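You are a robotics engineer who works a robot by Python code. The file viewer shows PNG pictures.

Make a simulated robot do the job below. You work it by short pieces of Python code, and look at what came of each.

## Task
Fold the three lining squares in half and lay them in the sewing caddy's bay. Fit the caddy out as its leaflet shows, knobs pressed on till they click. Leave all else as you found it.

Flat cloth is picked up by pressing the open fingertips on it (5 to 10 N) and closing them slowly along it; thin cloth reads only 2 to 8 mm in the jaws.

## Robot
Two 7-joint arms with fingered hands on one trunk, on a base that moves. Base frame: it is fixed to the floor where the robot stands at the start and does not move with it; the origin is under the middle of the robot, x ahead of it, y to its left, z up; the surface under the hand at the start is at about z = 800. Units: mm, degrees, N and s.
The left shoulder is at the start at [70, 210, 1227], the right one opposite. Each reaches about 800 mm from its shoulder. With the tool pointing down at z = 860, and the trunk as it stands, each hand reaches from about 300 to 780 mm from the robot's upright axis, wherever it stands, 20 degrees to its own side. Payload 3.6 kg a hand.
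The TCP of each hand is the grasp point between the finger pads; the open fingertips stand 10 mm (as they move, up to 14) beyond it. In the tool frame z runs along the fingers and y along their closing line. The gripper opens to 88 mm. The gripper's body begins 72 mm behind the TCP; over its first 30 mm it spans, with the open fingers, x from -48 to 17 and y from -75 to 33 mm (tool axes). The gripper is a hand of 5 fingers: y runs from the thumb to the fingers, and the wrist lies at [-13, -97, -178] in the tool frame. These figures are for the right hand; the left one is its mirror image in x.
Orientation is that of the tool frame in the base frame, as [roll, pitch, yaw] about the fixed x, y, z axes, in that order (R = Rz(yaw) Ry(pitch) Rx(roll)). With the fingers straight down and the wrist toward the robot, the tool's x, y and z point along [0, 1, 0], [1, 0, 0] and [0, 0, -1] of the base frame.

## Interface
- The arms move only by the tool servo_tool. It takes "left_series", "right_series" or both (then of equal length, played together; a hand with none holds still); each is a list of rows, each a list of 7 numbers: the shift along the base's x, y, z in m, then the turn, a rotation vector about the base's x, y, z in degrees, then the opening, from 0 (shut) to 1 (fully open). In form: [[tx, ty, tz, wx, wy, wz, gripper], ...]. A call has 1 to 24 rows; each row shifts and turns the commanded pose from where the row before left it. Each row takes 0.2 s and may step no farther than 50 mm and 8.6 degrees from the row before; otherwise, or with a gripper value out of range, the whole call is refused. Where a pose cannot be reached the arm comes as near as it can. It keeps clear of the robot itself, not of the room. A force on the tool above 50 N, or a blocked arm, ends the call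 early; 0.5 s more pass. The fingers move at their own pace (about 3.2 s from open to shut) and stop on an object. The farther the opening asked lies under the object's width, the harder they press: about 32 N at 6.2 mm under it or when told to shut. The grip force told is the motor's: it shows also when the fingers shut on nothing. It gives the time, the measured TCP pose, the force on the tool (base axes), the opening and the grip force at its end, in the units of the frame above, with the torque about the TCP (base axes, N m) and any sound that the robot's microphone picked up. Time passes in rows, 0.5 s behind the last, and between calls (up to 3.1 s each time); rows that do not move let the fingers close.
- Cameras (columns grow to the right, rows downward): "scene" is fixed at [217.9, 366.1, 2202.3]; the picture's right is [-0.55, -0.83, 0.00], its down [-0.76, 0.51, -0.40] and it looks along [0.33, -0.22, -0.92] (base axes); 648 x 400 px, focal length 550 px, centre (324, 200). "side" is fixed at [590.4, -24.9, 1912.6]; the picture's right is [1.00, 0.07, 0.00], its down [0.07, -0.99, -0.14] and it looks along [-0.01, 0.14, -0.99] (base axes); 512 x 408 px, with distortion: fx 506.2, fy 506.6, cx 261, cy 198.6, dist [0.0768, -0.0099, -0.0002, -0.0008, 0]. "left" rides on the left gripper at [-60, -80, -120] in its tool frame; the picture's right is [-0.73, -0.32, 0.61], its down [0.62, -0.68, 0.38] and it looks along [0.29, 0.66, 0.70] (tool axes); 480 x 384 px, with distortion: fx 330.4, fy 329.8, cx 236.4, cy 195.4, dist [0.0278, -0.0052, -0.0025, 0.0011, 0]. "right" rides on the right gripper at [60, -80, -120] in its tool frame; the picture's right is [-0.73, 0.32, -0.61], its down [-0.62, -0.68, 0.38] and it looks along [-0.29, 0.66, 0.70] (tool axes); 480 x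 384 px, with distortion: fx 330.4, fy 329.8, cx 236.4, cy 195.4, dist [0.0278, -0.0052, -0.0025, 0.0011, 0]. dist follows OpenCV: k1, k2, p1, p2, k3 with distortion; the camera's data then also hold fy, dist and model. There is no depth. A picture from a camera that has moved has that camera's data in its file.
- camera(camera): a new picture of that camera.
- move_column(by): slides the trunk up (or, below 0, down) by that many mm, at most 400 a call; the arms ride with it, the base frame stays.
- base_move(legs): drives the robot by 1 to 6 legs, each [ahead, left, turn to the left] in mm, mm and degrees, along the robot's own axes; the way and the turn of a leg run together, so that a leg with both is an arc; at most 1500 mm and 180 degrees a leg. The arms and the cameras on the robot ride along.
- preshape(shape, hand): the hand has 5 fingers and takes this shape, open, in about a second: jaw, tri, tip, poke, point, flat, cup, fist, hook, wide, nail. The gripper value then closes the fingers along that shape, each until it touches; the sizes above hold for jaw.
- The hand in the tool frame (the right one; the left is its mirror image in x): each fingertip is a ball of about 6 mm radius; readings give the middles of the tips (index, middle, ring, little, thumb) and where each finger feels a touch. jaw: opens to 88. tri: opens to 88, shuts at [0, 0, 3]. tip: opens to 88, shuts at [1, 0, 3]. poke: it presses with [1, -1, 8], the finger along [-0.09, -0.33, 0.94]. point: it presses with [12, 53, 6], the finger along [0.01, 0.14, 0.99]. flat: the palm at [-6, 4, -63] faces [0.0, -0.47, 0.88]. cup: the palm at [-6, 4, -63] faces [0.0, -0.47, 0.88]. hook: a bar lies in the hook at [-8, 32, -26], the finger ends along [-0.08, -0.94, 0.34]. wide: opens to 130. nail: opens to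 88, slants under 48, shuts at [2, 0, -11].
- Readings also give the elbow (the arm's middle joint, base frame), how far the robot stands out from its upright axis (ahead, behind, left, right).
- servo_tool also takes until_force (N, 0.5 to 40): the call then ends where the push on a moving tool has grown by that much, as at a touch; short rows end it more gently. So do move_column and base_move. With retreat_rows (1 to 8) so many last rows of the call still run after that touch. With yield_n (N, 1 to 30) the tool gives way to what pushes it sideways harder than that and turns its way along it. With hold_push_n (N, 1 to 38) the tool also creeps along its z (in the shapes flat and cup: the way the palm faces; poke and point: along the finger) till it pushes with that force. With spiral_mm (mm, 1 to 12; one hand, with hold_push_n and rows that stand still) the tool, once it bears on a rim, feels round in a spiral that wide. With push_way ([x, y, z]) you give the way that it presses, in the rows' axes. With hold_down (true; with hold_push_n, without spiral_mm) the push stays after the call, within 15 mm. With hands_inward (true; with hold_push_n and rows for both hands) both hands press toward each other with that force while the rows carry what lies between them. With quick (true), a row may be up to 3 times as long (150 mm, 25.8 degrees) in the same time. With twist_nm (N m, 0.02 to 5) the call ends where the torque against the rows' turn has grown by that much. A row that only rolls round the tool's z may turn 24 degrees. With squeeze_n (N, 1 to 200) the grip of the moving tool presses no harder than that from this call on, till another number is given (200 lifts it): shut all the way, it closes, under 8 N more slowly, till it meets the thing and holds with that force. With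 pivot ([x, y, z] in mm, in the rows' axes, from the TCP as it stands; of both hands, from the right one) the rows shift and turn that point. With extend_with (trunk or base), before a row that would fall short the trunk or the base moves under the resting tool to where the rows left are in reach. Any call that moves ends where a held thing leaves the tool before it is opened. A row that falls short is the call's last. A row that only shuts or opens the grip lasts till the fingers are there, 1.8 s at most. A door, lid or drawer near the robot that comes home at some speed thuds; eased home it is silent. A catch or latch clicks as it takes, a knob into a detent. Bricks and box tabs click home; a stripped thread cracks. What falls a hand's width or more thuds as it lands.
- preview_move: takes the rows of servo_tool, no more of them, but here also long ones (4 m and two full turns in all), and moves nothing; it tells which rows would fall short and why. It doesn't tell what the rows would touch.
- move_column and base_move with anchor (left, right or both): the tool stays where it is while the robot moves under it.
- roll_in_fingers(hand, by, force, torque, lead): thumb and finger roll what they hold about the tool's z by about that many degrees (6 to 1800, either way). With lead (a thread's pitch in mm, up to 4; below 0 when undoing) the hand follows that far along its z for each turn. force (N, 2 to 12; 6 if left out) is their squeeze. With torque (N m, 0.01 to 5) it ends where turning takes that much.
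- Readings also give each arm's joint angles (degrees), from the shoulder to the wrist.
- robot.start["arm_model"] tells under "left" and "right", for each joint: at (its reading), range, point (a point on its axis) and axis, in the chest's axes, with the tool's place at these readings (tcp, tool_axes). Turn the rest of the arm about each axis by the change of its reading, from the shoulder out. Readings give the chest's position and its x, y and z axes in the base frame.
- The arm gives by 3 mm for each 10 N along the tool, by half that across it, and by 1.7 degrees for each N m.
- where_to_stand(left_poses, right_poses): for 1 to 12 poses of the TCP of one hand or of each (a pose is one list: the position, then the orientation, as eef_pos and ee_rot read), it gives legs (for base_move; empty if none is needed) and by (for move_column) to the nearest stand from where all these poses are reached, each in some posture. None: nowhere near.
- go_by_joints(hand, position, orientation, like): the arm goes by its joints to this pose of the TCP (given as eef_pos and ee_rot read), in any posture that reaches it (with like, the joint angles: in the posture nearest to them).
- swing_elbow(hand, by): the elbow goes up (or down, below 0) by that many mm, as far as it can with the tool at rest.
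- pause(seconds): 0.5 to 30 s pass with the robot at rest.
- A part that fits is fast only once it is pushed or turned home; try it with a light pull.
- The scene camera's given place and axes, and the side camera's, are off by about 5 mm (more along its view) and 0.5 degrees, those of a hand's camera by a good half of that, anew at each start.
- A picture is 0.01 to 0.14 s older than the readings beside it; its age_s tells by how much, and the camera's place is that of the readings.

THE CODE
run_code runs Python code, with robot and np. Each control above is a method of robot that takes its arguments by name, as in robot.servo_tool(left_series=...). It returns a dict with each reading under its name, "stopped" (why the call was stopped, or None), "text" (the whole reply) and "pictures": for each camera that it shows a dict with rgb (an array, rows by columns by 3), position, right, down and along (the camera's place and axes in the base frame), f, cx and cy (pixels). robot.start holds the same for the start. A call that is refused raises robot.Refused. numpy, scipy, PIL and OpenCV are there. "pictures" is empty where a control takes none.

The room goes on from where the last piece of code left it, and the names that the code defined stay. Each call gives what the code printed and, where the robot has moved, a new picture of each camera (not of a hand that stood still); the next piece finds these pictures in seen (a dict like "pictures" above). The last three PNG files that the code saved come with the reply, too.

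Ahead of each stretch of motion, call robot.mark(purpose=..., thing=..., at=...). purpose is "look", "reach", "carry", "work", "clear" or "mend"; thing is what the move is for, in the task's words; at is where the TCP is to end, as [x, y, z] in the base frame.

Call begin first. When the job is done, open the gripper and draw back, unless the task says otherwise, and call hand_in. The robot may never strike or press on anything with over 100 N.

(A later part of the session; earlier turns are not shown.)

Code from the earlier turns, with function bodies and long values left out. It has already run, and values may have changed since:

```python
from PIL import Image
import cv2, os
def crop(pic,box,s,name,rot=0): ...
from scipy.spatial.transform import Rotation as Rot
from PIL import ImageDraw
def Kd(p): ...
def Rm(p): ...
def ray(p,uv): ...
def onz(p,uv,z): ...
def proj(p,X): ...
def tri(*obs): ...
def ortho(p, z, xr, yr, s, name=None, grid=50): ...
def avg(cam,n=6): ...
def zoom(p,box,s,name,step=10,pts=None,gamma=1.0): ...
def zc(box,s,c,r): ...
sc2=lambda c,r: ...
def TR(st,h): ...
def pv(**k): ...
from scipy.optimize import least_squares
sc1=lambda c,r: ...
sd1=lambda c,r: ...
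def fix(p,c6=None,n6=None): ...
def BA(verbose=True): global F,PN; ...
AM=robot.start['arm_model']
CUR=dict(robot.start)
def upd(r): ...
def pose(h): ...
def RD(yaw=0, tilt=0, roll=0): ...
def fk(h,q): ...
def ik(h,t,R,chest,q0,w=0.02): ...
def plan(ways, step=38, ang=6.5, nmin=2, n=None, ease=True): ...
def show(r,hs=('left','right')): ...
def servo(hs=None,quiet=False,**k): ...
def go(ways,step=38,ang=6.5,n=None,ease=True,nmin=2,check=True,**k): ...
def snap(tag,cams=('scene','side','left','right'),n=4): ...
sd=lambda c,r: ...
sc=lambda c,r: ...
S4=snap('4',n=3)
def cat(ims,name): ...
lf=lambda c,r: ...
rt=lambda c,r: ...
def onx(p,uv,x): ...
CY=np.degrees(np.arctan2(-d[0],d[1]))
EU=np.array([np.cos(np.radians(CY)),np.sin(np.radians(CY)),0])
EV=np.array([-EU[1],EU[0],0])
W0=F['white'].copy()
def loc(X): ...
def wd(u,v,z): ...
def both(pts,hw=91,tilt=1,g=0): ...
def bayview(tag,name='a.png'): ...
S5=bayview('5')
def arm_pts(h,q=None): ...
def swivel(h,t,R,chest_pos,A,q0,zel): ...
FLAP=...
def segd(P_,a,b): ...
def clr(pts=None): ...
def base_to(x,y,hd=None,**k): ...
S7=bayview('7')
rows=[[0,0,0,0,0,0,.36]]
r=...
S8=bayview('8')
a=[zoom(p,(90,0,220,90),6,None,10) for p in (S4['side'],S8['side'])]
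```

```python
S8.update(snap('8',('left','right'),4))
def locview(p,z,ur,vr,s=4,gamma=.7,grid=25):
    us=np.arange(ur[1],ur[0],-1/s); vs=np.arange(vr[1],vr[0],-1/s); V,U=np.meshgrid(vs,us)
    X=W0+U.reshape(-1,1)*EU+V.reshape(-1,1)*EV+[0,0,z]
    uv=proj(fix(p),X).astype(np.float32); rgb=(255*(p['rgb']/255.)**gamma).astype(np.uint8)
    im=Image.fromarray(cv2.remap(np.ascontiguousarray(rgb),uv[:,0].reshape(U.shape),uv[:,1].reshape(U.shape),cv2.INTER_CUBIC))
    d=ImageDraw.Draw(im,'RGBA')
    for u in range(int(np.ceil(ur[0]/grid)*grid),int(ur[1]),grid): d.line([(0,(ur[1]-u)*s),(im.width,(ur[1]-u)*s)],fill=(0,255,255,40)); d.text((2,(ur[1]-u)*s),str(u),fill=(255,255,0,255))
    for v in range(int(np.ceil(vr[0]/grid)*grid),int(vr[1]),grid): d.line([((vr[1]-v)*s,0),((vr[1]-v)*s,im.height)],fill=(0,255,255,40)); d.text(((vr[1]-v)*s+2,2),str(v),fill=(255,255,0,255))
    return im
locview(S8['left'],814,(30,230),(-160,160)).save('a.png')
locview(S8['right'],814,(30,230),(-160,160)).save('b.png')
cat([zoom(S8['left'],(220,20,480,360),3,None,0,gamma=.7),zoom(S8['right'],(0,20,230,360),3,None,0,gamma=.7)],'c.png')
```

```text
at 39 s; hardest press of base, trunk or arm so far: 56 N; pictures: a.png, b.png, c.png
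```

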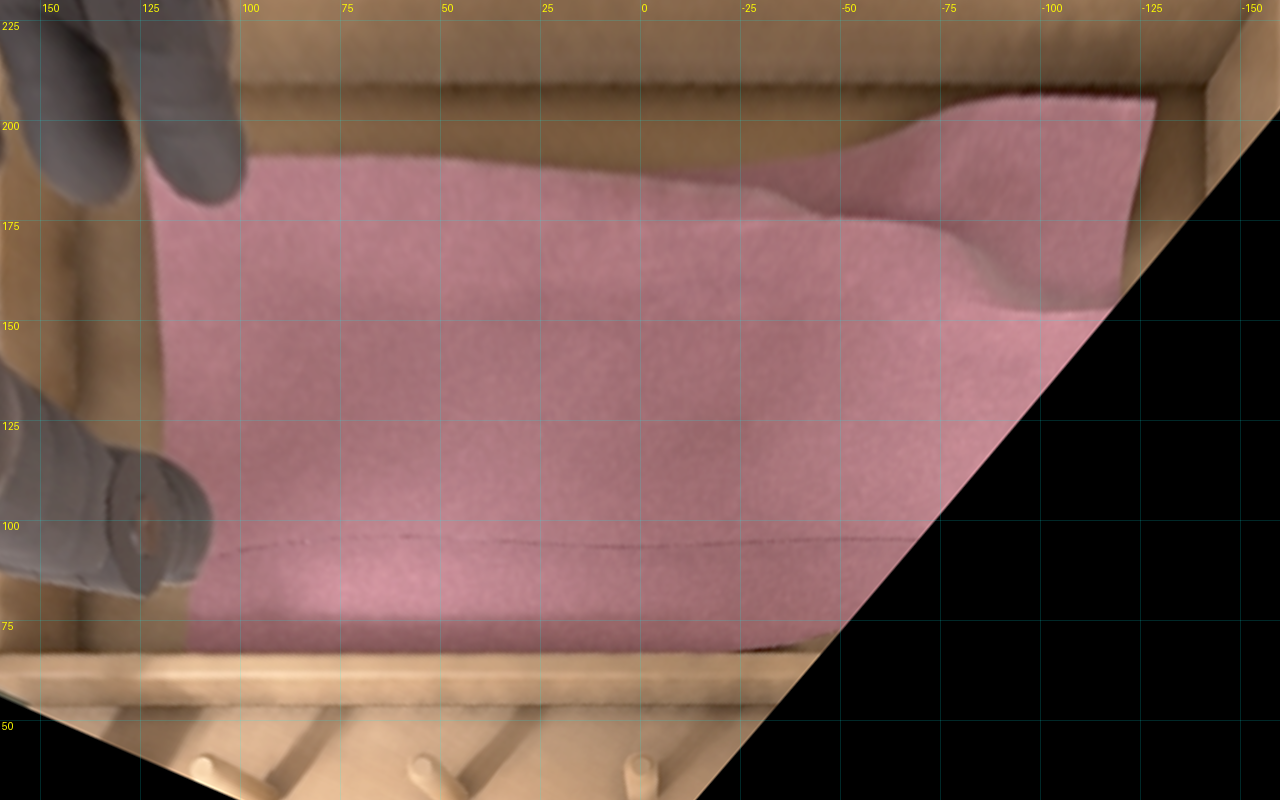

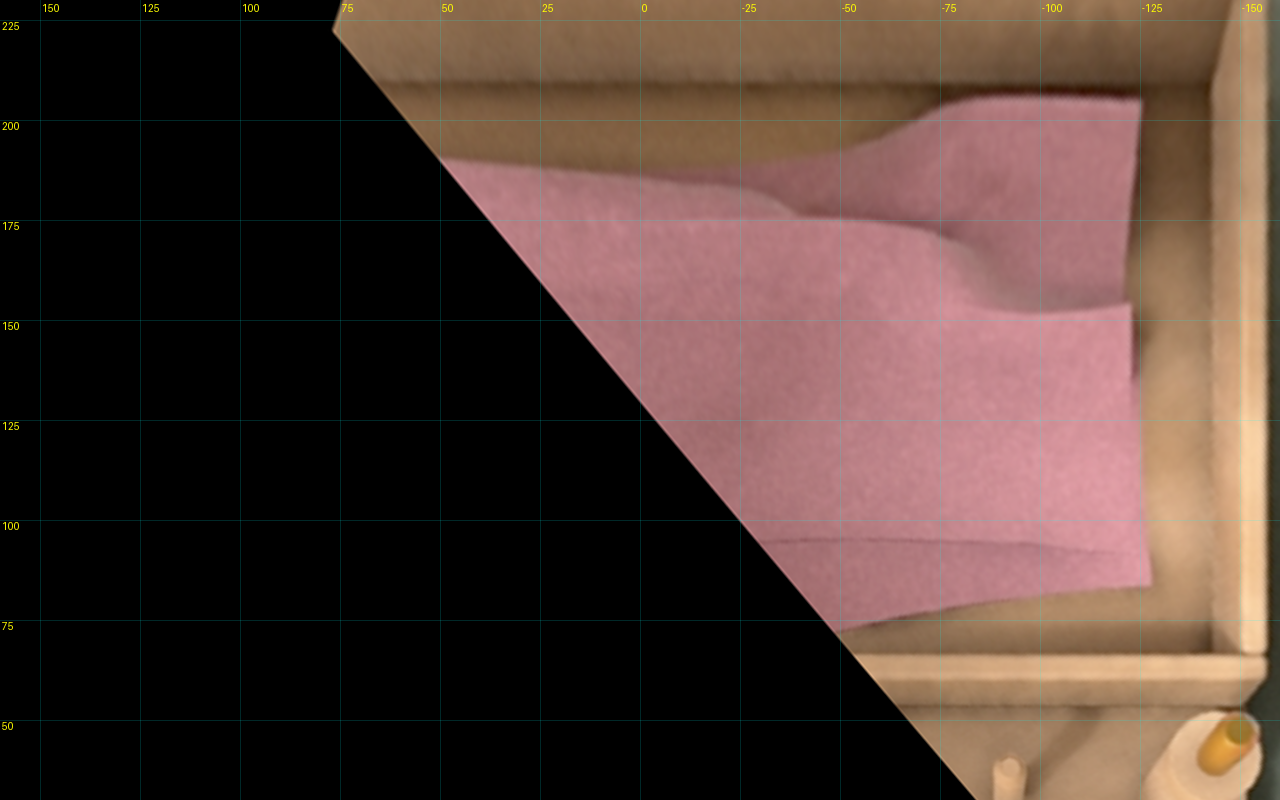

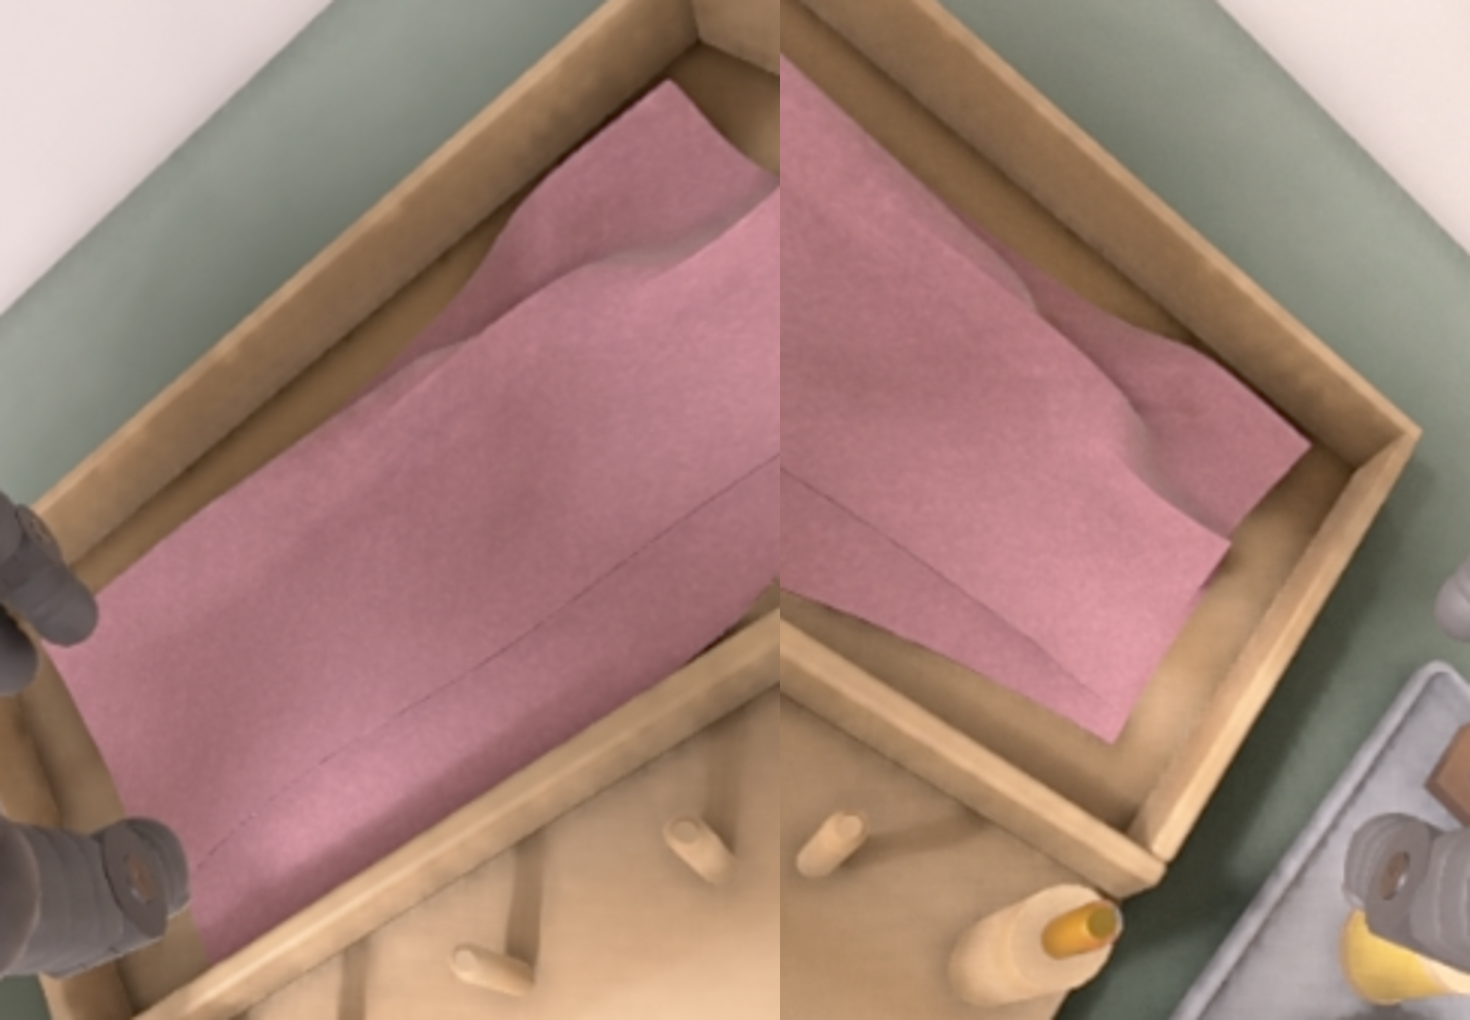

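```python
FLAP[:,1]+=10
def chest_of(b,cz=1228): return np.array([b[0],b[1],cz]),Rot.from_euler('z',b[2],degrees=True).as_matrix()
def ik3(h,t,R,b,q3=-122,cz=1228,q0=None):
    cp,A=chest_of(b,cz); lo,hi=np.array(AM[h]['range']).T
    q0=np.array([90,25,-122,95,40,-50,100.]) if q0 is None else q0
    def f(q):
        p,Rq,pts=fk(h,q); return np.r_[A@p+cp-t,np.degrees(Rot.from_matrix(A@Rq@R.T).as_rotvec())*3,0.1*(q[2]-q3)]
    s=least_squares(f,np.clip(q0,lo+.01,hi-.01),bounds=(lo,hi)); return s.x,np.linalg.norm(s.fun[:6]),fk(h,s.x)[2]@A.T+cp
path=[(-45,960),(10,940),(72,908),(125,862),(168,830)]
for b in [(92,31,5.7),(92,-30,5.7),(92,-30,15),(140,-30,5),(140,-50,15),(60,-50,10)]:
  for vl,yw in((57,0),(57,12)):
    cl=[clr(ik3('left',wd(u,vl,z),RD(CY+yw),b)[2]) for u,z in path]
    ql,el,_=ik3('left',wd(168,vl,830),RD(CY+yw),b); qr,er,_=ik3('right',wd(168,-97,830),RD(CY),b)
    print(b,vl,yw,cl,ql.round(0),round(el,1),qr.round(0),round(er,1))
print('cream pick')
for b in [(-70,40,0),(-70,0,5),(-30,0,10),(0,-20,15),(20,-30,15)]:
  for z,x in((810,327),(960,350)):
    ql,el,pl=ik3('left',np.array([x,299,z]),RD(0),b); qr,er,_=ik3('right',np.array([x,145,z]),RD(0),b)
    print(b,z,clr(pl),pl[3],ql.round(0),round(el,1),qr.round(0),round(er,1))
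print('orange pick')
for b in [(-70,-60,0),(-40,-60,-8),(-70,-30,-8),(0,-60,-10)]:
  for z,x in((810,360),(960,380)):
    ql,el,pl=ik3('left',np.array([x,-238,z]),RD(2),b); qr,er,_=ik3('right',np.array([x,-392,z]),RD(2),b)
    print(b,z,clr(pl),pl[3],ql.round(0),round(el,1),qr.round(0),round(er,1))
```

```text
(92, 31, 5.7) 57 0 [np.float64(120.0), np.float64(97.0), np.float64(71.0), np.float64(60.0), np.float64(53.0)] [  83.   29. -122.   82.   41.  -41.   88.] 0.0 [  81.    7. -122.   70.   47.  -49.   94.] 0.0
(92, 31, 5.7) 57 12 [np.float64(136.0), np.float64(105.0), np.float64(81.0), np.float64(67.0), np.float64(57.0)] [  83.   26. -122.   81.   42.  -50.   98.] 0.0 [  81.    7. -122.   70.   47.  -49.   94.] 0.0
(92, -30, 5.7) 57 0 [np.float64(129.0), np.float64(105.0), np.float64(73.0), np.float64(56.0), np.float64(49.0)] [  83.   36. -122.   80.   42.  -35.   81.] 0.0 [  79.   -4. -122.   57.   53.  -49.   90.] 0.0
(92, -30, 5.7) 57 12 [np.float64(142.0), np.float64(111.0), np.float64(83.0), np.float64(64.0), np.float64(53.0)] [  83.   34. -122.   81.   41.  -44.   93.] 0.0 [  79.   -4. -122.   57.   53.  -49.   90.] 0.0
(92, -30, 15) 57 0 [np.float64(129.0), np.float64(110.0), np.float64(78.0), np.float64(56.0), np.float64(45.0)] [  82.   21. -122.   69.   51.  -32.   72.] 0.0 [  82.   10. -122.   71.   48.  -53.  100.] 0.0
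(92, -30, 15) 57 12 [np.float64(142.0), np.float64(118.0), np.float64(89.0), np.float64(66.0), np.float64(51.0)] [  82.   19. -122.   69.   48.  -41.   86.] 0.0 [  82.   10. -122.   71.   48.  -53.  100.] 0.0
(140, -30, 5) 57 0 [np.float64(111.0), np.float64(98.0), np.float64(67.0), np.float64(56.0), np.float64(55.0)] [  83.   44. -122.   94.   32.  -41.   88.] 0.0 [  81.   -2. -122.   71.   47.  -56.  101.] 0.0
(140, -30, 5) 57 12 [np.float64(121.0), np.float64(102.0), np.float64(75.0), np.float64(64.0), np.float64(60.0)] [  83.   42. -122.   94.   33.  -50.  100.] 0.0 [  81.   -2. -122.   71.   47.  -56.  101.] 0.0
(140, -50, 15) 57 0 [np.float64(127.0), np.float64(106.0), np.float64(74.0), np.float64(54.0), np.float64(47.0)] [  83.   31. -122.   84.   40.  -36.   80.] 0.0 [  82.    8. -122.   79.   44.  -60.  108.] 0.0
(140, -50, 15) 57 12 [np.float64(140.0), np.float64(113.0), np.float64(83.0), np.float64(63.0), np.float64(51.0)] [  83.   29. -122.   84.   39.  -45.   92.] 0.0 [  82.    8. -122.   79.   44.  -60.  108.] 0.0
(60, -50, 10) 57 0 [np.float64(129.0), np.float64(113.0), np.float64(82.0), np.float64(61.0), np.float64(51.0)] [  81.   26. -122.   63.   58.  -29.   64.] 0.0 [  78.   -5. -122.   46.   59.  -46.   83.] 0.0
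(60, -50, 10) 57 12 [np.float64(142.0), np.float64(123.0), np.float64(93.0), np.float64(71.0), np.float64(59.0)] [  82.   24. -122.   64.   53.  -37.   80.] 0.0 [  78.   -5. -122.   46.   59.  -46.   83.] 0.0
cream pick
(-70, 40, 0) 810 185.0 [ 130.7  519.8 1167.9] [  71.   66. -122.  122.    6.  -52.   99.] 0.0 [  75.   -6. -122.   94.   35.  -78.  121.] 0.0
(-70, 40, 0) 960 155.0 [  96.4  540.6 1230.8] [ 100.   76. -122.  136.   37.  -59.   77.] 0.0 [ 109.   -8. -122.  106.   63.  -69.  124.] 0.0
(-70, 0, 5) 810 185.0 [  94.7  493.8 1172.5] [  74.   65. -122.  117.    9.  -44.   92.] 0.0 [  75.   -8. -122.   89.   39.  -79.  124.] 0.0
(-70, 0, 5) 960 155.0 [  61.6  510.7 1234.5] [ 101.   74. -122.  130.   42.  -53.   70.] 0.0 [ 108.  -10. -122.  102.   66.  -70.  126.] 0.0
(-30, 0, 10) 810 185.0 [  98.2  502.6 1166.2] [  72.   64. -122.  121.    7.  -46.   92.] 0.0 [  80.   -9. -129.   98.   43.  -81.  138.] 0.0
(-30, 0, 10) 960 155.0 [  69.2  517.5 1234.9] [ 100.   72. -122.  135.   39.  -54.   71.] 0.0 [ 110.   -8. -122.  111.   66.  -75.  136.] 0.0
(0, -20, 15) 810 185.0 [  83.4  491.9 1165.7] [  72.   64. -122.  121.    6.  -44.   88.] 0.0 [  83.  -14. -133.  100.   49.  -81.  147.] 0.0
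(0, -20, 15) 960 155.0 [  55.   504.  1234.8] [ 100.   71. -122.  135.   40.  -52.   68.] 0.0 [ 111.  -10. -122.  114.   70.  -77.  143.] 0.0
(20, -30, 15) 810 185.0 [  81.   487.2 1168.4] [  71.   68. -122.  123.    4.  -43.   87.] 0.0 [  84.  -19. -134.   99.   52.  -81.  150.] 0.0
(20, -30, 15) 960 155.0 [  45.8  496.9 1229.1] [  99.   77. -122.  138.   40.  -52.   64.] 0.0 [ 114.  -14. -122.  113.   73.  -76.  145.] 0.0
orange pick
(-70, -60, 0) 810 361.0 [ 262.8   24.3 1134.9] [  74.  -19. -122.   71.   44.  -72.  115.] 0.0 [  75.   73. -122.  112.   13.  -35.   87.] 0.0
(-70, -60, 0) 960 420.0 [ 269.1   19.2 1292.7] [ 106.  -20. -122.   84.   72.  -66.  116.] 0.0 [ 103.   83. -122.  125.   48.  -48.   56.] 0.0
(-40, -60, -8) 810 347.0 [ 323.3   15.  1138.1] [  75.  -11. -122.   84.   42.  -79.  125.] 0.0 [  76.   65. -122.  112.   14.  -37.   85.] 0.0
(-40, -60, -8) 960 413.0 [ 325.     8.6 1303.8] [ 108.  -12. -122.   97.   70.  -71.  126.] 0.0 [ 102.   74. -122.  125.   47.  -47.   60.] 0.0
(-70, -30, -8) 810 356.0 [ 281.4   21.5 1138.5] [  75.  -16. -122.   71.   46.  -73.  119.] 0.0 [  78.   64. -122.  104.   21.  -30.   79.] 0.0
(-70, -30, -8) 960 407.0 [ 290.4   22.1 1288.5] [ 105.  -16. -122.   85.   72.  -70.  118.] 0.0 [ 102.   72. -122.  116.   54.  -43.   52.] 0.0
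(0, -60, -10) 810 362.0 [ 364.3   -8.9 1152.2] [  78.  -14. -126.   90.   46.  -81.  135.] 0.0 [  74.   68. -122.  118.    9.  -39.   86.] 0.0
(0, -60, -10) 960 404.0 [ 360.1  -10.1 1316.4] [ 110.  -14. -122.  104.   71.  -74.  135.] 0.0 [ 101.   77. -122.  132.   44.  -49.   60.] 0.0
at 39 s; hardest press of base, trunk or arm so far: 56 N; pictures: none, as the robot has not moved
```

```python
for cz in (1300,1350,1395):
 for b in [(92,31,5.7),(140,31,5),(140,80,5),(170,80,0)]:
  for vl,yw in((57,0),):
    cl=[float(clr(ik3('left',wd(u,vl,z),RD(CY+yw),b,-125,cz)[2])) for u,z in path]
    ql,el,pl=ik3('left',wd(168,vl,830),RD(CY+yw),b,-125,cz); qr,er,_=ik3('right',wd(168,-97,830),RD(CY),b,-120,cz)
    print(cz,b,cl,ql.round(0),round(el,1),pl[3],qr.round(0),round(er,1))
print('picks with high trunk')
for cz in (1350,):
 for b in [(40,60,5),(90,60,5),(140,80,5)]:
  for z,x in((810,327),(960,350)):
    ql,el,pl=ik3('left',np.array([x,299,z]),RD(0),b,-122,cz); qr,er,_=ik3('right',np.array([x,145,z]),RD(0),b,-122,cz)
    print(b,z,clr(pl),pl[3],ql.round(0),round(el,1),qr.round(0),round(er,1))
 for b in [(-40,-60,-8),(0,-60,-10),(40,-60,-15)]:
  for z,x in((810,360),(960,380)):
    ql,el,pl=ik3('left',np.array([x,-238,z]),RD(2),b,-122,cz); qr,er,_=ik3('right',np.array([x,-392,z]),RD(2),b,-122,cz)
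    print(b,z,clr(pl),pl[3],ql.round(0),round(el,1),qr.round(0),round(er,1))
```

```text
1300 (92, 31, 5.7) [129.0, 104.0, 83.0, 75.0, 73.0] [  74.   23. -125.   68.   35.  -34.   93.] 0.0 [ 403.9  369.7 1206.8] [  70.    3. -120.   55.   41.  -43.   92.] 0.0
1300 (140, 31, 5) [104.0, 95.0, 80.0, 81.0, 85.0] [  75.   30. -125.   83.   24.  -41.  102.] 0.0 [ 439.   400.9 1211.5] [  70.    6. -120.   69.   34.  -52.  101.] 0.0
1300 (140, 80, 5) [129.0, 90.0, 83.0, 85.0, 87.0] [  74.   24. -125.   82.   26.  -45.  105.] 0.0 [ 454.5  418.3 1206.9] [  71.   15. -120.   77.   29.  -51.  102.] 0.0
1300 (170, 80, 0) [132.0, 103.0, 84.0, 91.0, 97.0] [  73.   33. -125.   94.   19.  -52.  111.] 0.0 [ 490.9  437.2 1208.3] [  70.   10. -120.   79.   28.  -54.  102.] 0.0
1350 (92, 31, 5.7) [129.0, 108.0, 89.0, 83.0, 81.0] [  67.   18. -125.   55.   33.  -28.   94.] 0.0 [ 398.9  341.9 1218. ] [  61.   -4. -120.   37.   42.  -36.   87.] 0.0
1350 (140, 31, 5) [115.0, 101.0, 87.0, 87.0, 93.0] [  68.   26. -125.   72.   20.  -36.  105.] 0.0 [ 437.2  378.  1226.4] [  63.    2. -120.   56.   30.  -45.  100.] 0.0
1350 (140, 80, 5) [129.0, 97.0, 87.0, 90.0, 95.0] [  67.   19. -125.   71.   23.  -41.  106.] 0.0 [ 448.6  396.5 1220.9] [  64.   11. -120.   65.   26.  -45.  102.] 0.0
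1350 (170, 80, 0) [117.0, 90.0, 88.0, 99.0, 113.0] [  67.   29. -125.   84.   15.  -47.  114.] 0.0 [ 487.6  416.9 1224.9] [  63.    7. -120.   67.   24.  -48.  102.] 0.0
1395 (92, 31, 5.7) [129.0, 113.0, 95.0, 90.0, 92.0] [  59.   10. -125.   37.   37.  -20.   90.] 0.0 [ 386.4  302.  1222.2] [  51.  -13. -120.   11.   49.  -23.   76.] 10.8
1395 (140, 31, 5) [128.0, 107.0, 92.0, 93.0, 99.0] [  61.   20. -125.   59.   17.  -31.  108.] 0.0 [ 431.1  350.5 1237.6] [  55.   -4. -120.   39.   30.  -37.   97.] 0.0
1395 (140, 80, 5) [116.0, 102.0, 91.0, 93.0, 98.0] [  60.   14. -125.   58.   20.  -35.  108.] 0.0 [ 438.6  369.7 1232.2] [  57.    5. -120.   51.   24.  -38.  102.] 0.0
1395 (170, 80, 0) [124.0, 97.0, 93.0, 103.0, 117.0] [  60.   24. -125.   72.   12.  -42.  117.] 0.0 [ 480.7  393.9 1238.9] [  56.    2. -120.   54.   21.  -41.  102.] 0.0
picks with high trunk
(40, 60, 5) 810 185.0 [ 208.   513.8 1198.3] [  47.   52. -122.  110.  -20.  -57.  116.] 0.0 [  58.  -10. -139.   89.   24.  -81.  142.] 0.2
(40, 60, 5) 960 155.0 [ 187.6  557.6 1282.2] [  67.   67. -122.  137.   -0.  -64.   98.] 0.0 [  91.  -15. -135.  115.   47.  -81.  152.] 0.0
(90, 60, 5) 810 185.0 [ 232.   521.2 1192.1] [  40.   55. -122.  114.  -27.  -61.  118.] 0.0 [  60.  -19. -147.   92.   31.  -81.  153.] 6.9
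(90, 60, 5) 960 155.0 [ 206.1  565.3 1276.1] [  58.   72. -122.  143.  -10.  -67.   99.] 0.0 [  93.  -23. -136.  118.   51.  -81.  161.] 5.2
(140, 80, 5) 810 166.0 [ 263.7  535.1 1173.9] [  33.   54. -122.  116.  -33.  -69.  118.] 0.0 [  58.  -17. -147.   97.   30.  -81.  154.] 25.6
(140, 80, 5) 960 151.0 [ 246.7  579.2 1249.5] [  46.   70. -123.  144.  -25.  -73.  104.] 16.8 [  92.  -23. -136.  125.   50.  -81.  167.] 22.4
(-40, -60, -8) 810 384.0 [ 261.4    5.6 1163.1] [  53.  -15. -122.   56.   27.  -67.  118.] 0.0 [  59.   50. -122.   89.   -9.  -29.  109.] 0.0
(-40, -60, -8) 960 400.0 [ 332.2   16.3 1290. ] [  81.  -11. -122.   85.   47.  -77.  124.] 0.0 [  81.   65. -122.  113.   22.  -37.   79.] 0.0
(0, -60, -10) 810 364.0 [ 304.8    6.9 1156.2] [  52.  -12. -122.   64.   24.  -74.  124.] 0.0 [  58.   53. -122.   94.  -13.  -33.  110.] 0.0
(0, -60, -10) 960 407.0 [ 374.5    1.1 1294.1] [  82.  -11. -124.   92.   48.  -81.  132.] 0.0 [  79.   68. -122.  119.   18.  -39.   80.] 0.0
(40, -60, -15) 810 362.0 [ 356.6   -6.8 1154. ] [  52.  -10. -124.   72.   25.  -81.  132.] 0.0 [  56.   52. -122.   97.  -15.  -34.  107.] 0.0
(40, -60, -15) 960 431.0 [ 415.7  -43.1 1321. ] [  88.  -14. -129.  100.   54.  -81.  145.] 0.0 [  78.   66. -122.  122.   15.  -41.   79.] 0.0
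at 39 s; hardest press of base, trunk or arm so far: 56 N; pictures: none, as the robot has not moved
```

```python
W0=W0+3*EU
for yw in (90,80,70):
    ways={'left':[((520,228,1030),None,.36),((505,228,1075),RD(CY,8),.36),((505,228,1076),RD(CY,8),.36)],
          'right':[(wd(80,-90,930),RD(CY+yw*.4,1),.7),(wd(100,10,890),RD(CY+yw*.85,0),1),(wd(108,38,835),RD(CY+yw,0),1)]}
    rows=plan(ways); print(yw,len(rows['left_series'])); pv(**rows)
```

```text
90 16
every row is in reach
left fingertips at the last pose, as now bent (base frame): [[528.0, 225.0, 1076.0], [527.0, 239.0, 1076.0], [525.0, 253.0, 1079.0], [524.0, 266.0, 1089.0], [483.0, 226.0, 1071.0]]
right fingertips at the last pose, as now bent (base frame): [[612.0, 235.0, 832.0], [626.0, 236.0, 831.0], [640.0, 237.0, 835.0], [653.0, 240.0, 845.0], [621.0, 191.0, 833.0]]
80 14
every row is in reach
left fingertips at the last pose, as now bent (base frame): [[528.0, 225.0, 1076.0], [526.0, 239.0, 1076.0], [525.0, 253.0, 1079.0], [524.0, 266.0, 1089.0], [483.0, 226.0, 1071.0]]
right fingertips at the last pose, as now bent (base frame): [[616.0, 236.0, 832.0], [630.0, 234.0, 831.0], [644.0, 233.0, 835.0], [657.0, 234.0, 845.0], [617.0, 190.0, 833.0]]
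70 12
every row is in reach
left fingertips at the last pose, as now bent (base frame): [[528.0, 225.0, 1076.0], [526.0, 239.0, 1076.0], [525.0, 253.0, 1079.0], [524.0, 266.0, 1089.0], [483.0, 226.0, 1071.0]]
right fingertips at the last pose, as now bent (base frame): [[620.0, 236.0, 832.0], [633.0, 232.0, 831.0], [647.0, 229.0, 835.0], [660.0, 227.0, 845.0], [613.0, 191.0, 833.0]]
at 39 s; hardest press of base, trunk or arm so far: 56 N; pictures: scene, side
```

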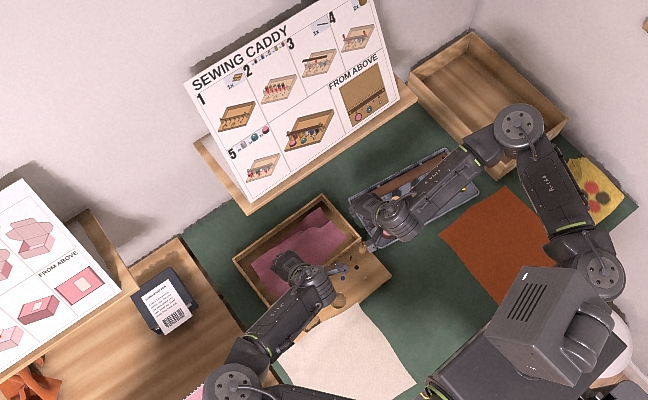

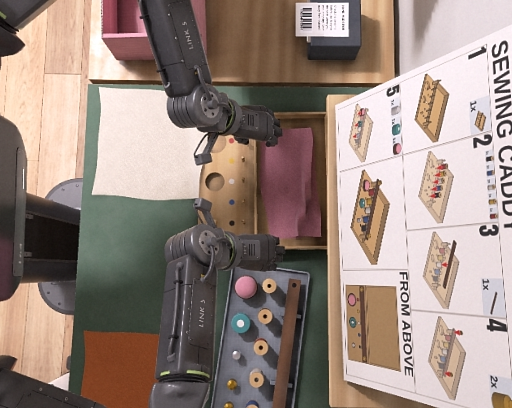

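```python
yw=85
robot.mark(purpose='mend',thing='pink lining square',at=wd(107,38,824).tolist())
r=go({'left':[((520,228,1030),None,.36),((505,228,1075),RD(CY,8),.36),((505,228,1076),RD(CY,8),.36)],
      'right':[(wd(80,-90,930),RD(CY+yw*.4,1),.7),(wd(100,12,890),RD(CY+yw*.85,1),1),(wd(107,38,831),RD(CY+yw,1),1)]})
print('clearance',clr())
r=servo(right_series=[[0,0,-.003,0,0,0,1]]+[[0,0,0,0,0,0,1]]*6,hold_push_n=3.5)
print(CUR['right_fingertips'])
S9=snap('9',('right',),2); locview(S9['right'],814,(30,230),(-160,160)).save('a.png')
```

```text
t 43.7 stopped: None chest [93.2, 29.3, 1227.2] base [92.4, 31.3, 5.7]
  left [505.1, 228.7, 1075.9] [171.8, -0.1, 94.9] F [-0.2, -0.1, -0.6] M [0.01, -0.05, 0.02] w 32.8 gf 0.1 elb [290.0, 498.0, 1312.0] q [119.6, 55.1, -118.5, 143.6, 50.0, -74.1, 95.7]
  right [617.5, 214.2, 830.8] [179.2, -0.1, 179.8] F [-0.1, -0.3, 0.9] M [-0.02, -0.03, 0.0] w 86.0 gf 0.1 elb [458.0, -101.0, 1115.0] q [69.3, -3.1, -99.8, 45.3, 111.0, -40.2, -50.4]
   left joints allow a turn about the tool's z of : [180.0, -110.0]
   right joints allow a turn about the tool's z of : [10.0, -10.0]
   hardest press of base, trunk or arm so far : 56 N
   stops so far : 1
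clearance 175.0
t 45.3 stopped: None chest [93.2, 29.3, 1227.2] base [92.4, 31.3, 5.7]
  right [617.7, 213.1, 826.5] [179.2, -0.1, 179.8] F [0.4, 0.6, 0.6] M [-0.12, 0.04, 0.05] w 86.0 gf 0.2 elb [457.0, -100.0, 1112.0] q [68.7, -3.3, -99.5, 44.5, 111.0, -40.3, -51.3]
   left_mean force : [0.01, -0.21, -0.5]
   right_mean force : [0.32, 0.68, 0.91]
   right joints allow a turn about the tool's z of : [10.0, -10.0]
   hardest press of base, trunk or arm so far : 56 N
   stops so far : 1
[[6.5, 48.9, 2.6], [-7.5, 49.4, 2.8], [-22.5, 49.7, -0.1], [-35.0, 45.2, -14.8], [-0.5, -50.2, 0.9]]
at 45 s; hardest press of base, trunk or arm so far: 56 N; pictures: scene, right, left, side, a.png
```

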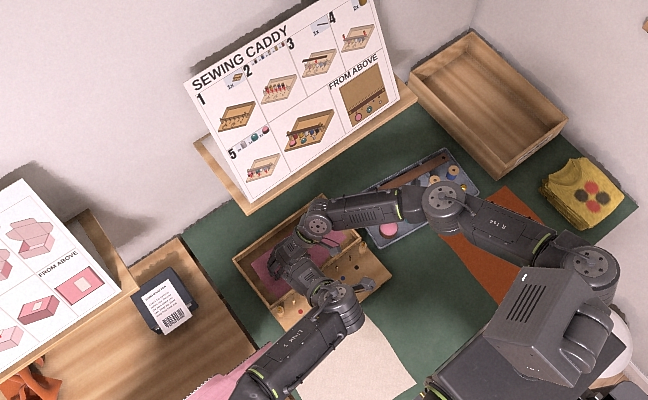

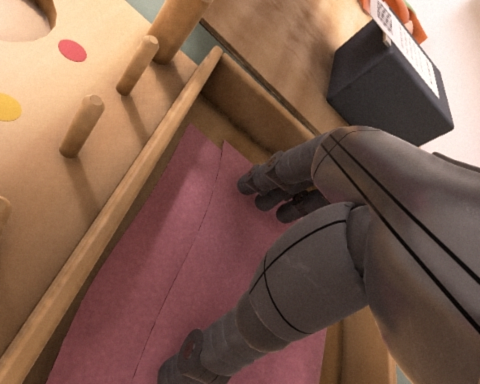

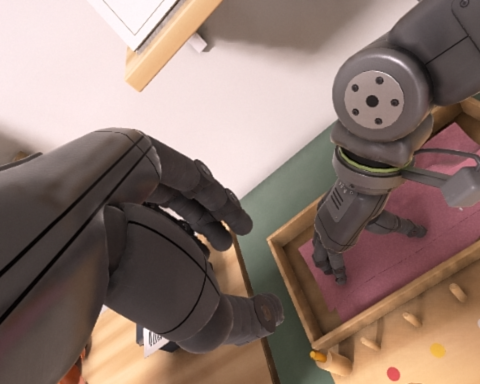

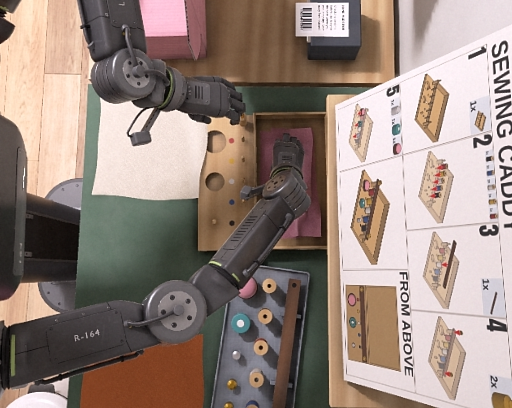

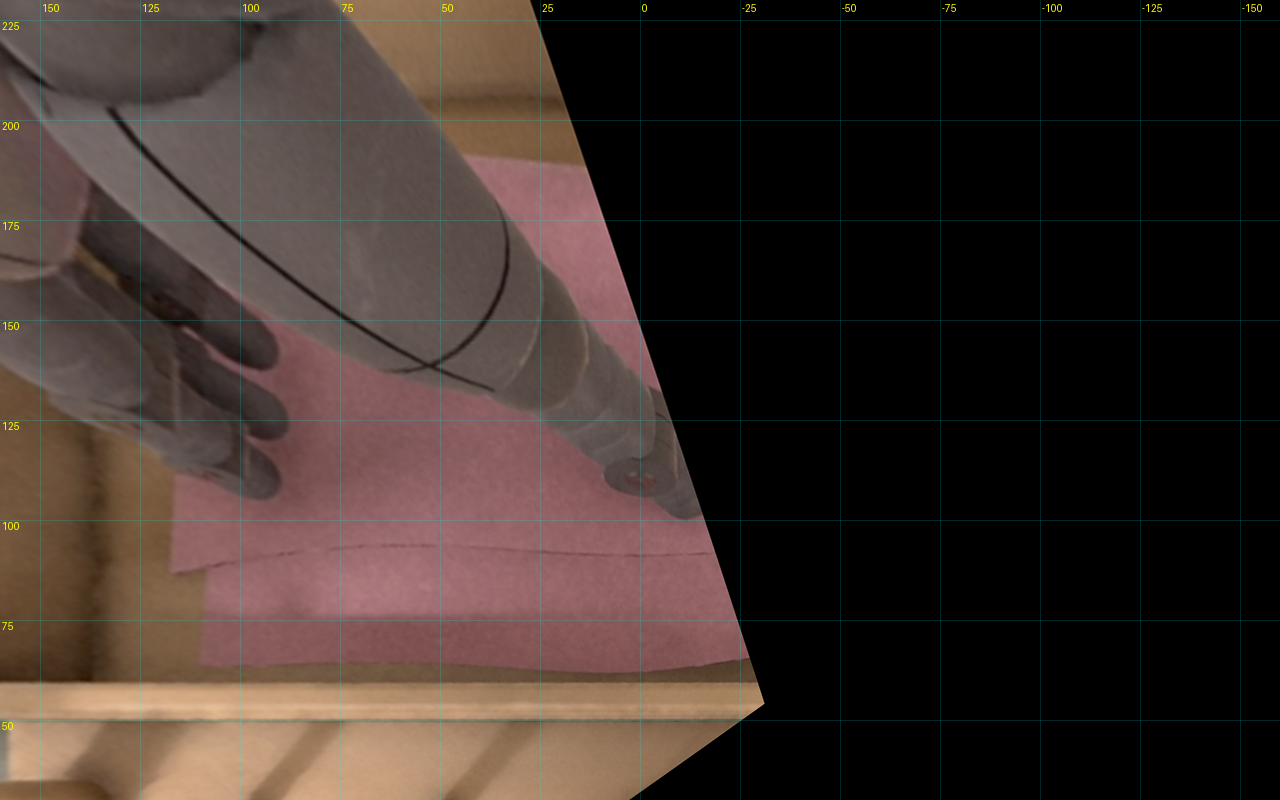

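```python
robot.mark(purpose='mend',thing='pink lining square',at=wd(82,36,820).tolist())
r=servo(right_series=[[0,0,-.002,0,0,0,1]]*6,until_force=3)
d=(-4*EU-0.8*EV)/1000
r=servo(right_series=[[*d,0,0,0,1]]*3,hold_push_n=3)
S9=snap('9',('right','left'),2); cat([locview(S9[c],812,(30,230),(-160,160),3) for c in('right','left')],'a.png')
```

```text
t 47.2 stopped: stopped in row 6 (right hand): the force on the tool changed by as much as was asked; the commanded pose now lies on the row's line, as far along as the tool got chest [93.1, 29.5, 1226.4] base [92.4, 31.3, 5.7]
  right [617.9, 213.2, 817.9] [179.1, -0.1, 179.8] F [-0.7, 0.4, 2.5] M [-0.09, -0.06, -0.01] w 83.4 gf 0.1 elb [451.0, -96.0, 1102.0] q [66.3, -4.0, -95.8, 42.3, 107.6, -41.6, -52.5]
   right joints allow a turn about the tool's z of : [10.0, -10.0]
   hardest press of base, trunk or arm so far : 56 N
   stops so far : 1
   stopped in row 6 (right hand) : the force on the tool changed by as much as was asked; the commanded pose now lies on the row's line, as far along as the tool got
t 48.3 stopped: None chest [93.2, 29.2, 1226.4] base [92.4, 31.3, 5.7]
  right [606.7, 210.3, 817.8] [179.1, 0.0, 179.8] F [1.1, 0.7, 1.7] M [-0.1, 0.09, 0.07] w 82.5 gf 0.1 elb [456.0, -111.0, 1103.0] q [66.9, -1.2, -97.7, 48.8, 105.3, -39.3, -47.5]
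   right joints allow a turn about the tool's z of : [10.0, -20.0]
   hardest press of base, trunk or arm so far : 56 N
   stops so far : 1
at 48 s; hardest press of base, trunk or arm so far: 56 N; pictures: scene, right, side, a.png
```

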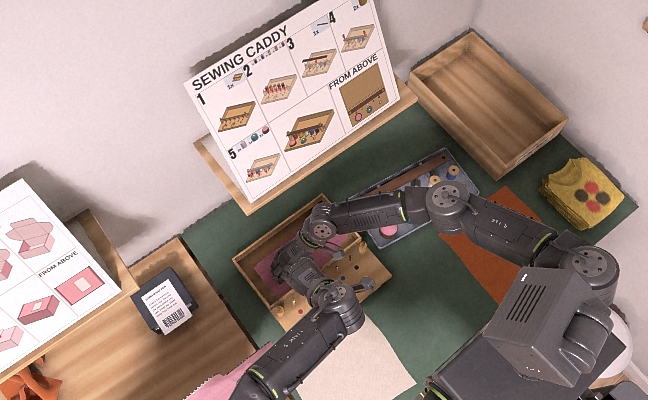

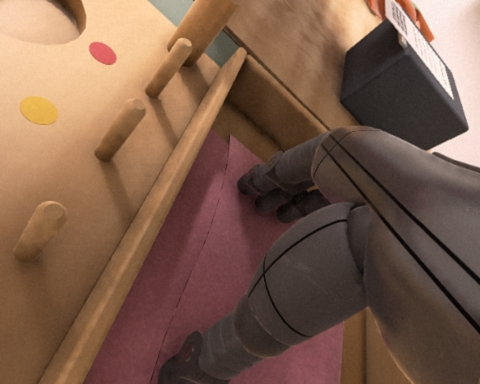

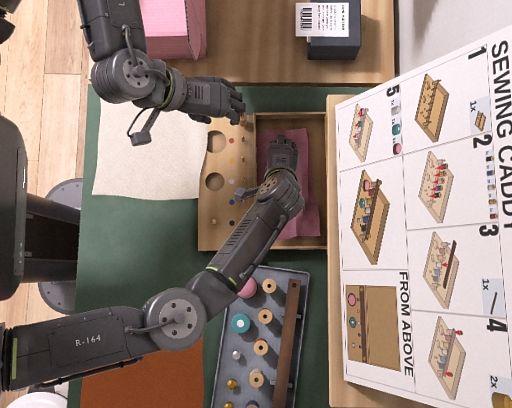

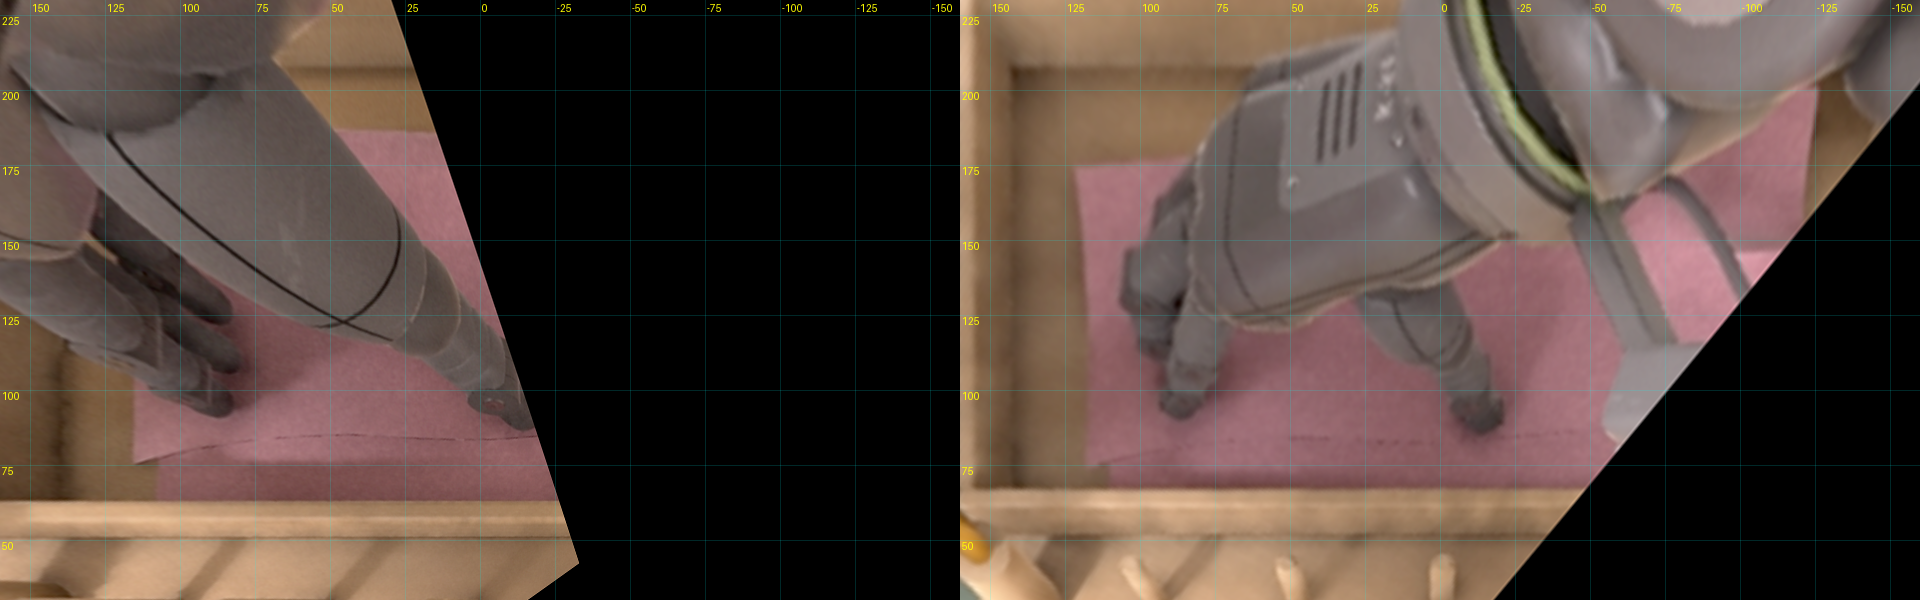

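```python
S9.update(snap('9',('side','scene'),6))
cat([locview(p,810,(30,230),(-160,160),3,gamma=.55) for p in(S8['side'],S9['side'])],'a.png')
cat([locview(p,810,(30,230),(-160,160),3,gamma=.55) for p in(S8['scene'],S9['scene'])],'b.png')
```

```text
at 48 s; hardest press of base, trunk or arm so far: 56 N; pictures: a.png, b.png
```

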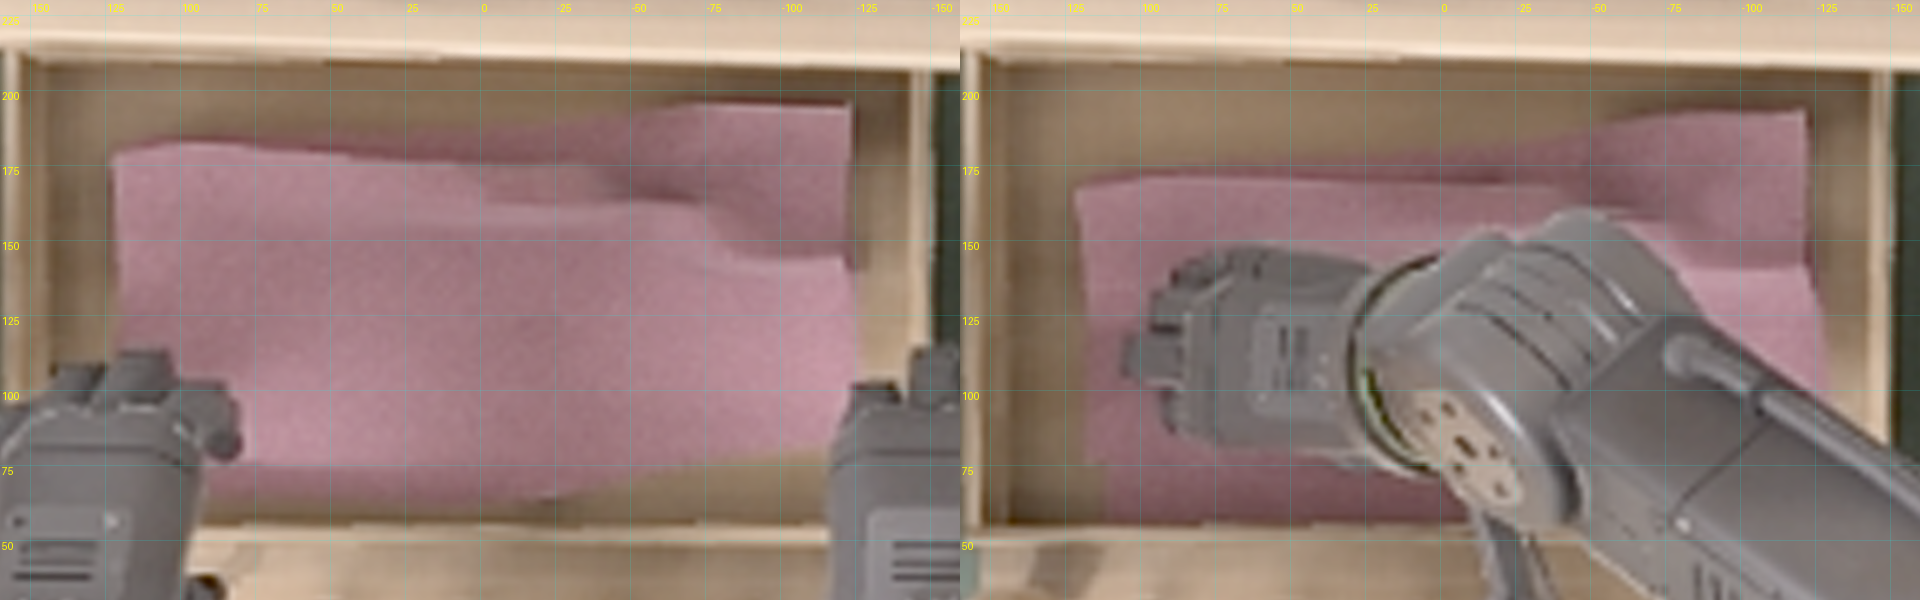

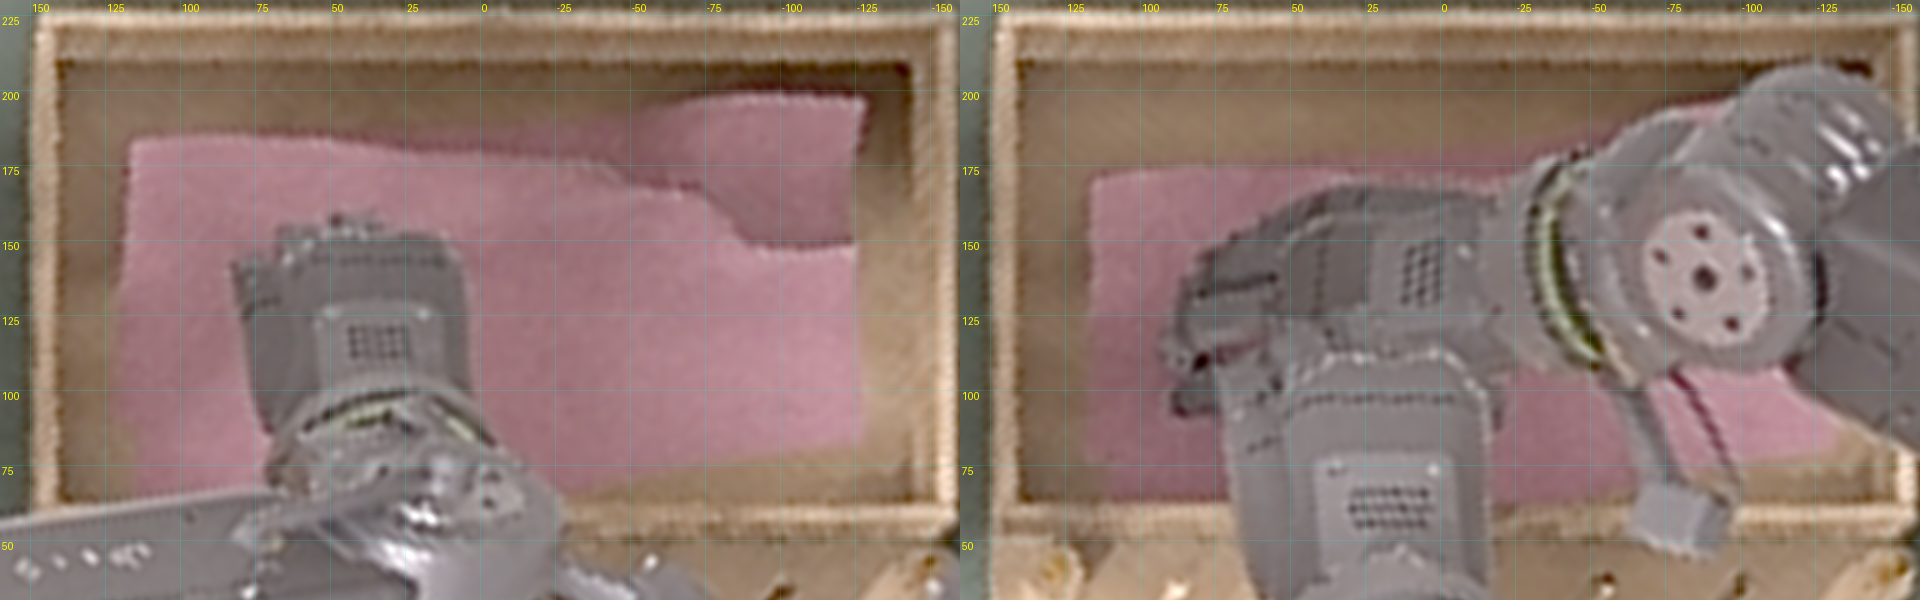

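```python
ortho(fix(S7['side']),801,(180,480),(90,400),3.2,'a.png',25)
ortho(fix(S7['scene']),801,(180,480),(90,400),3.2,'b.png',25)
ortho(fix(S5['scene']),801,(200,520),(-460,-140),3,'c.png',25)
```

```text
at 48 s; hardest press of base, trunk or arm so far: 56 N; pictures: a.png, b.png, c.png
```

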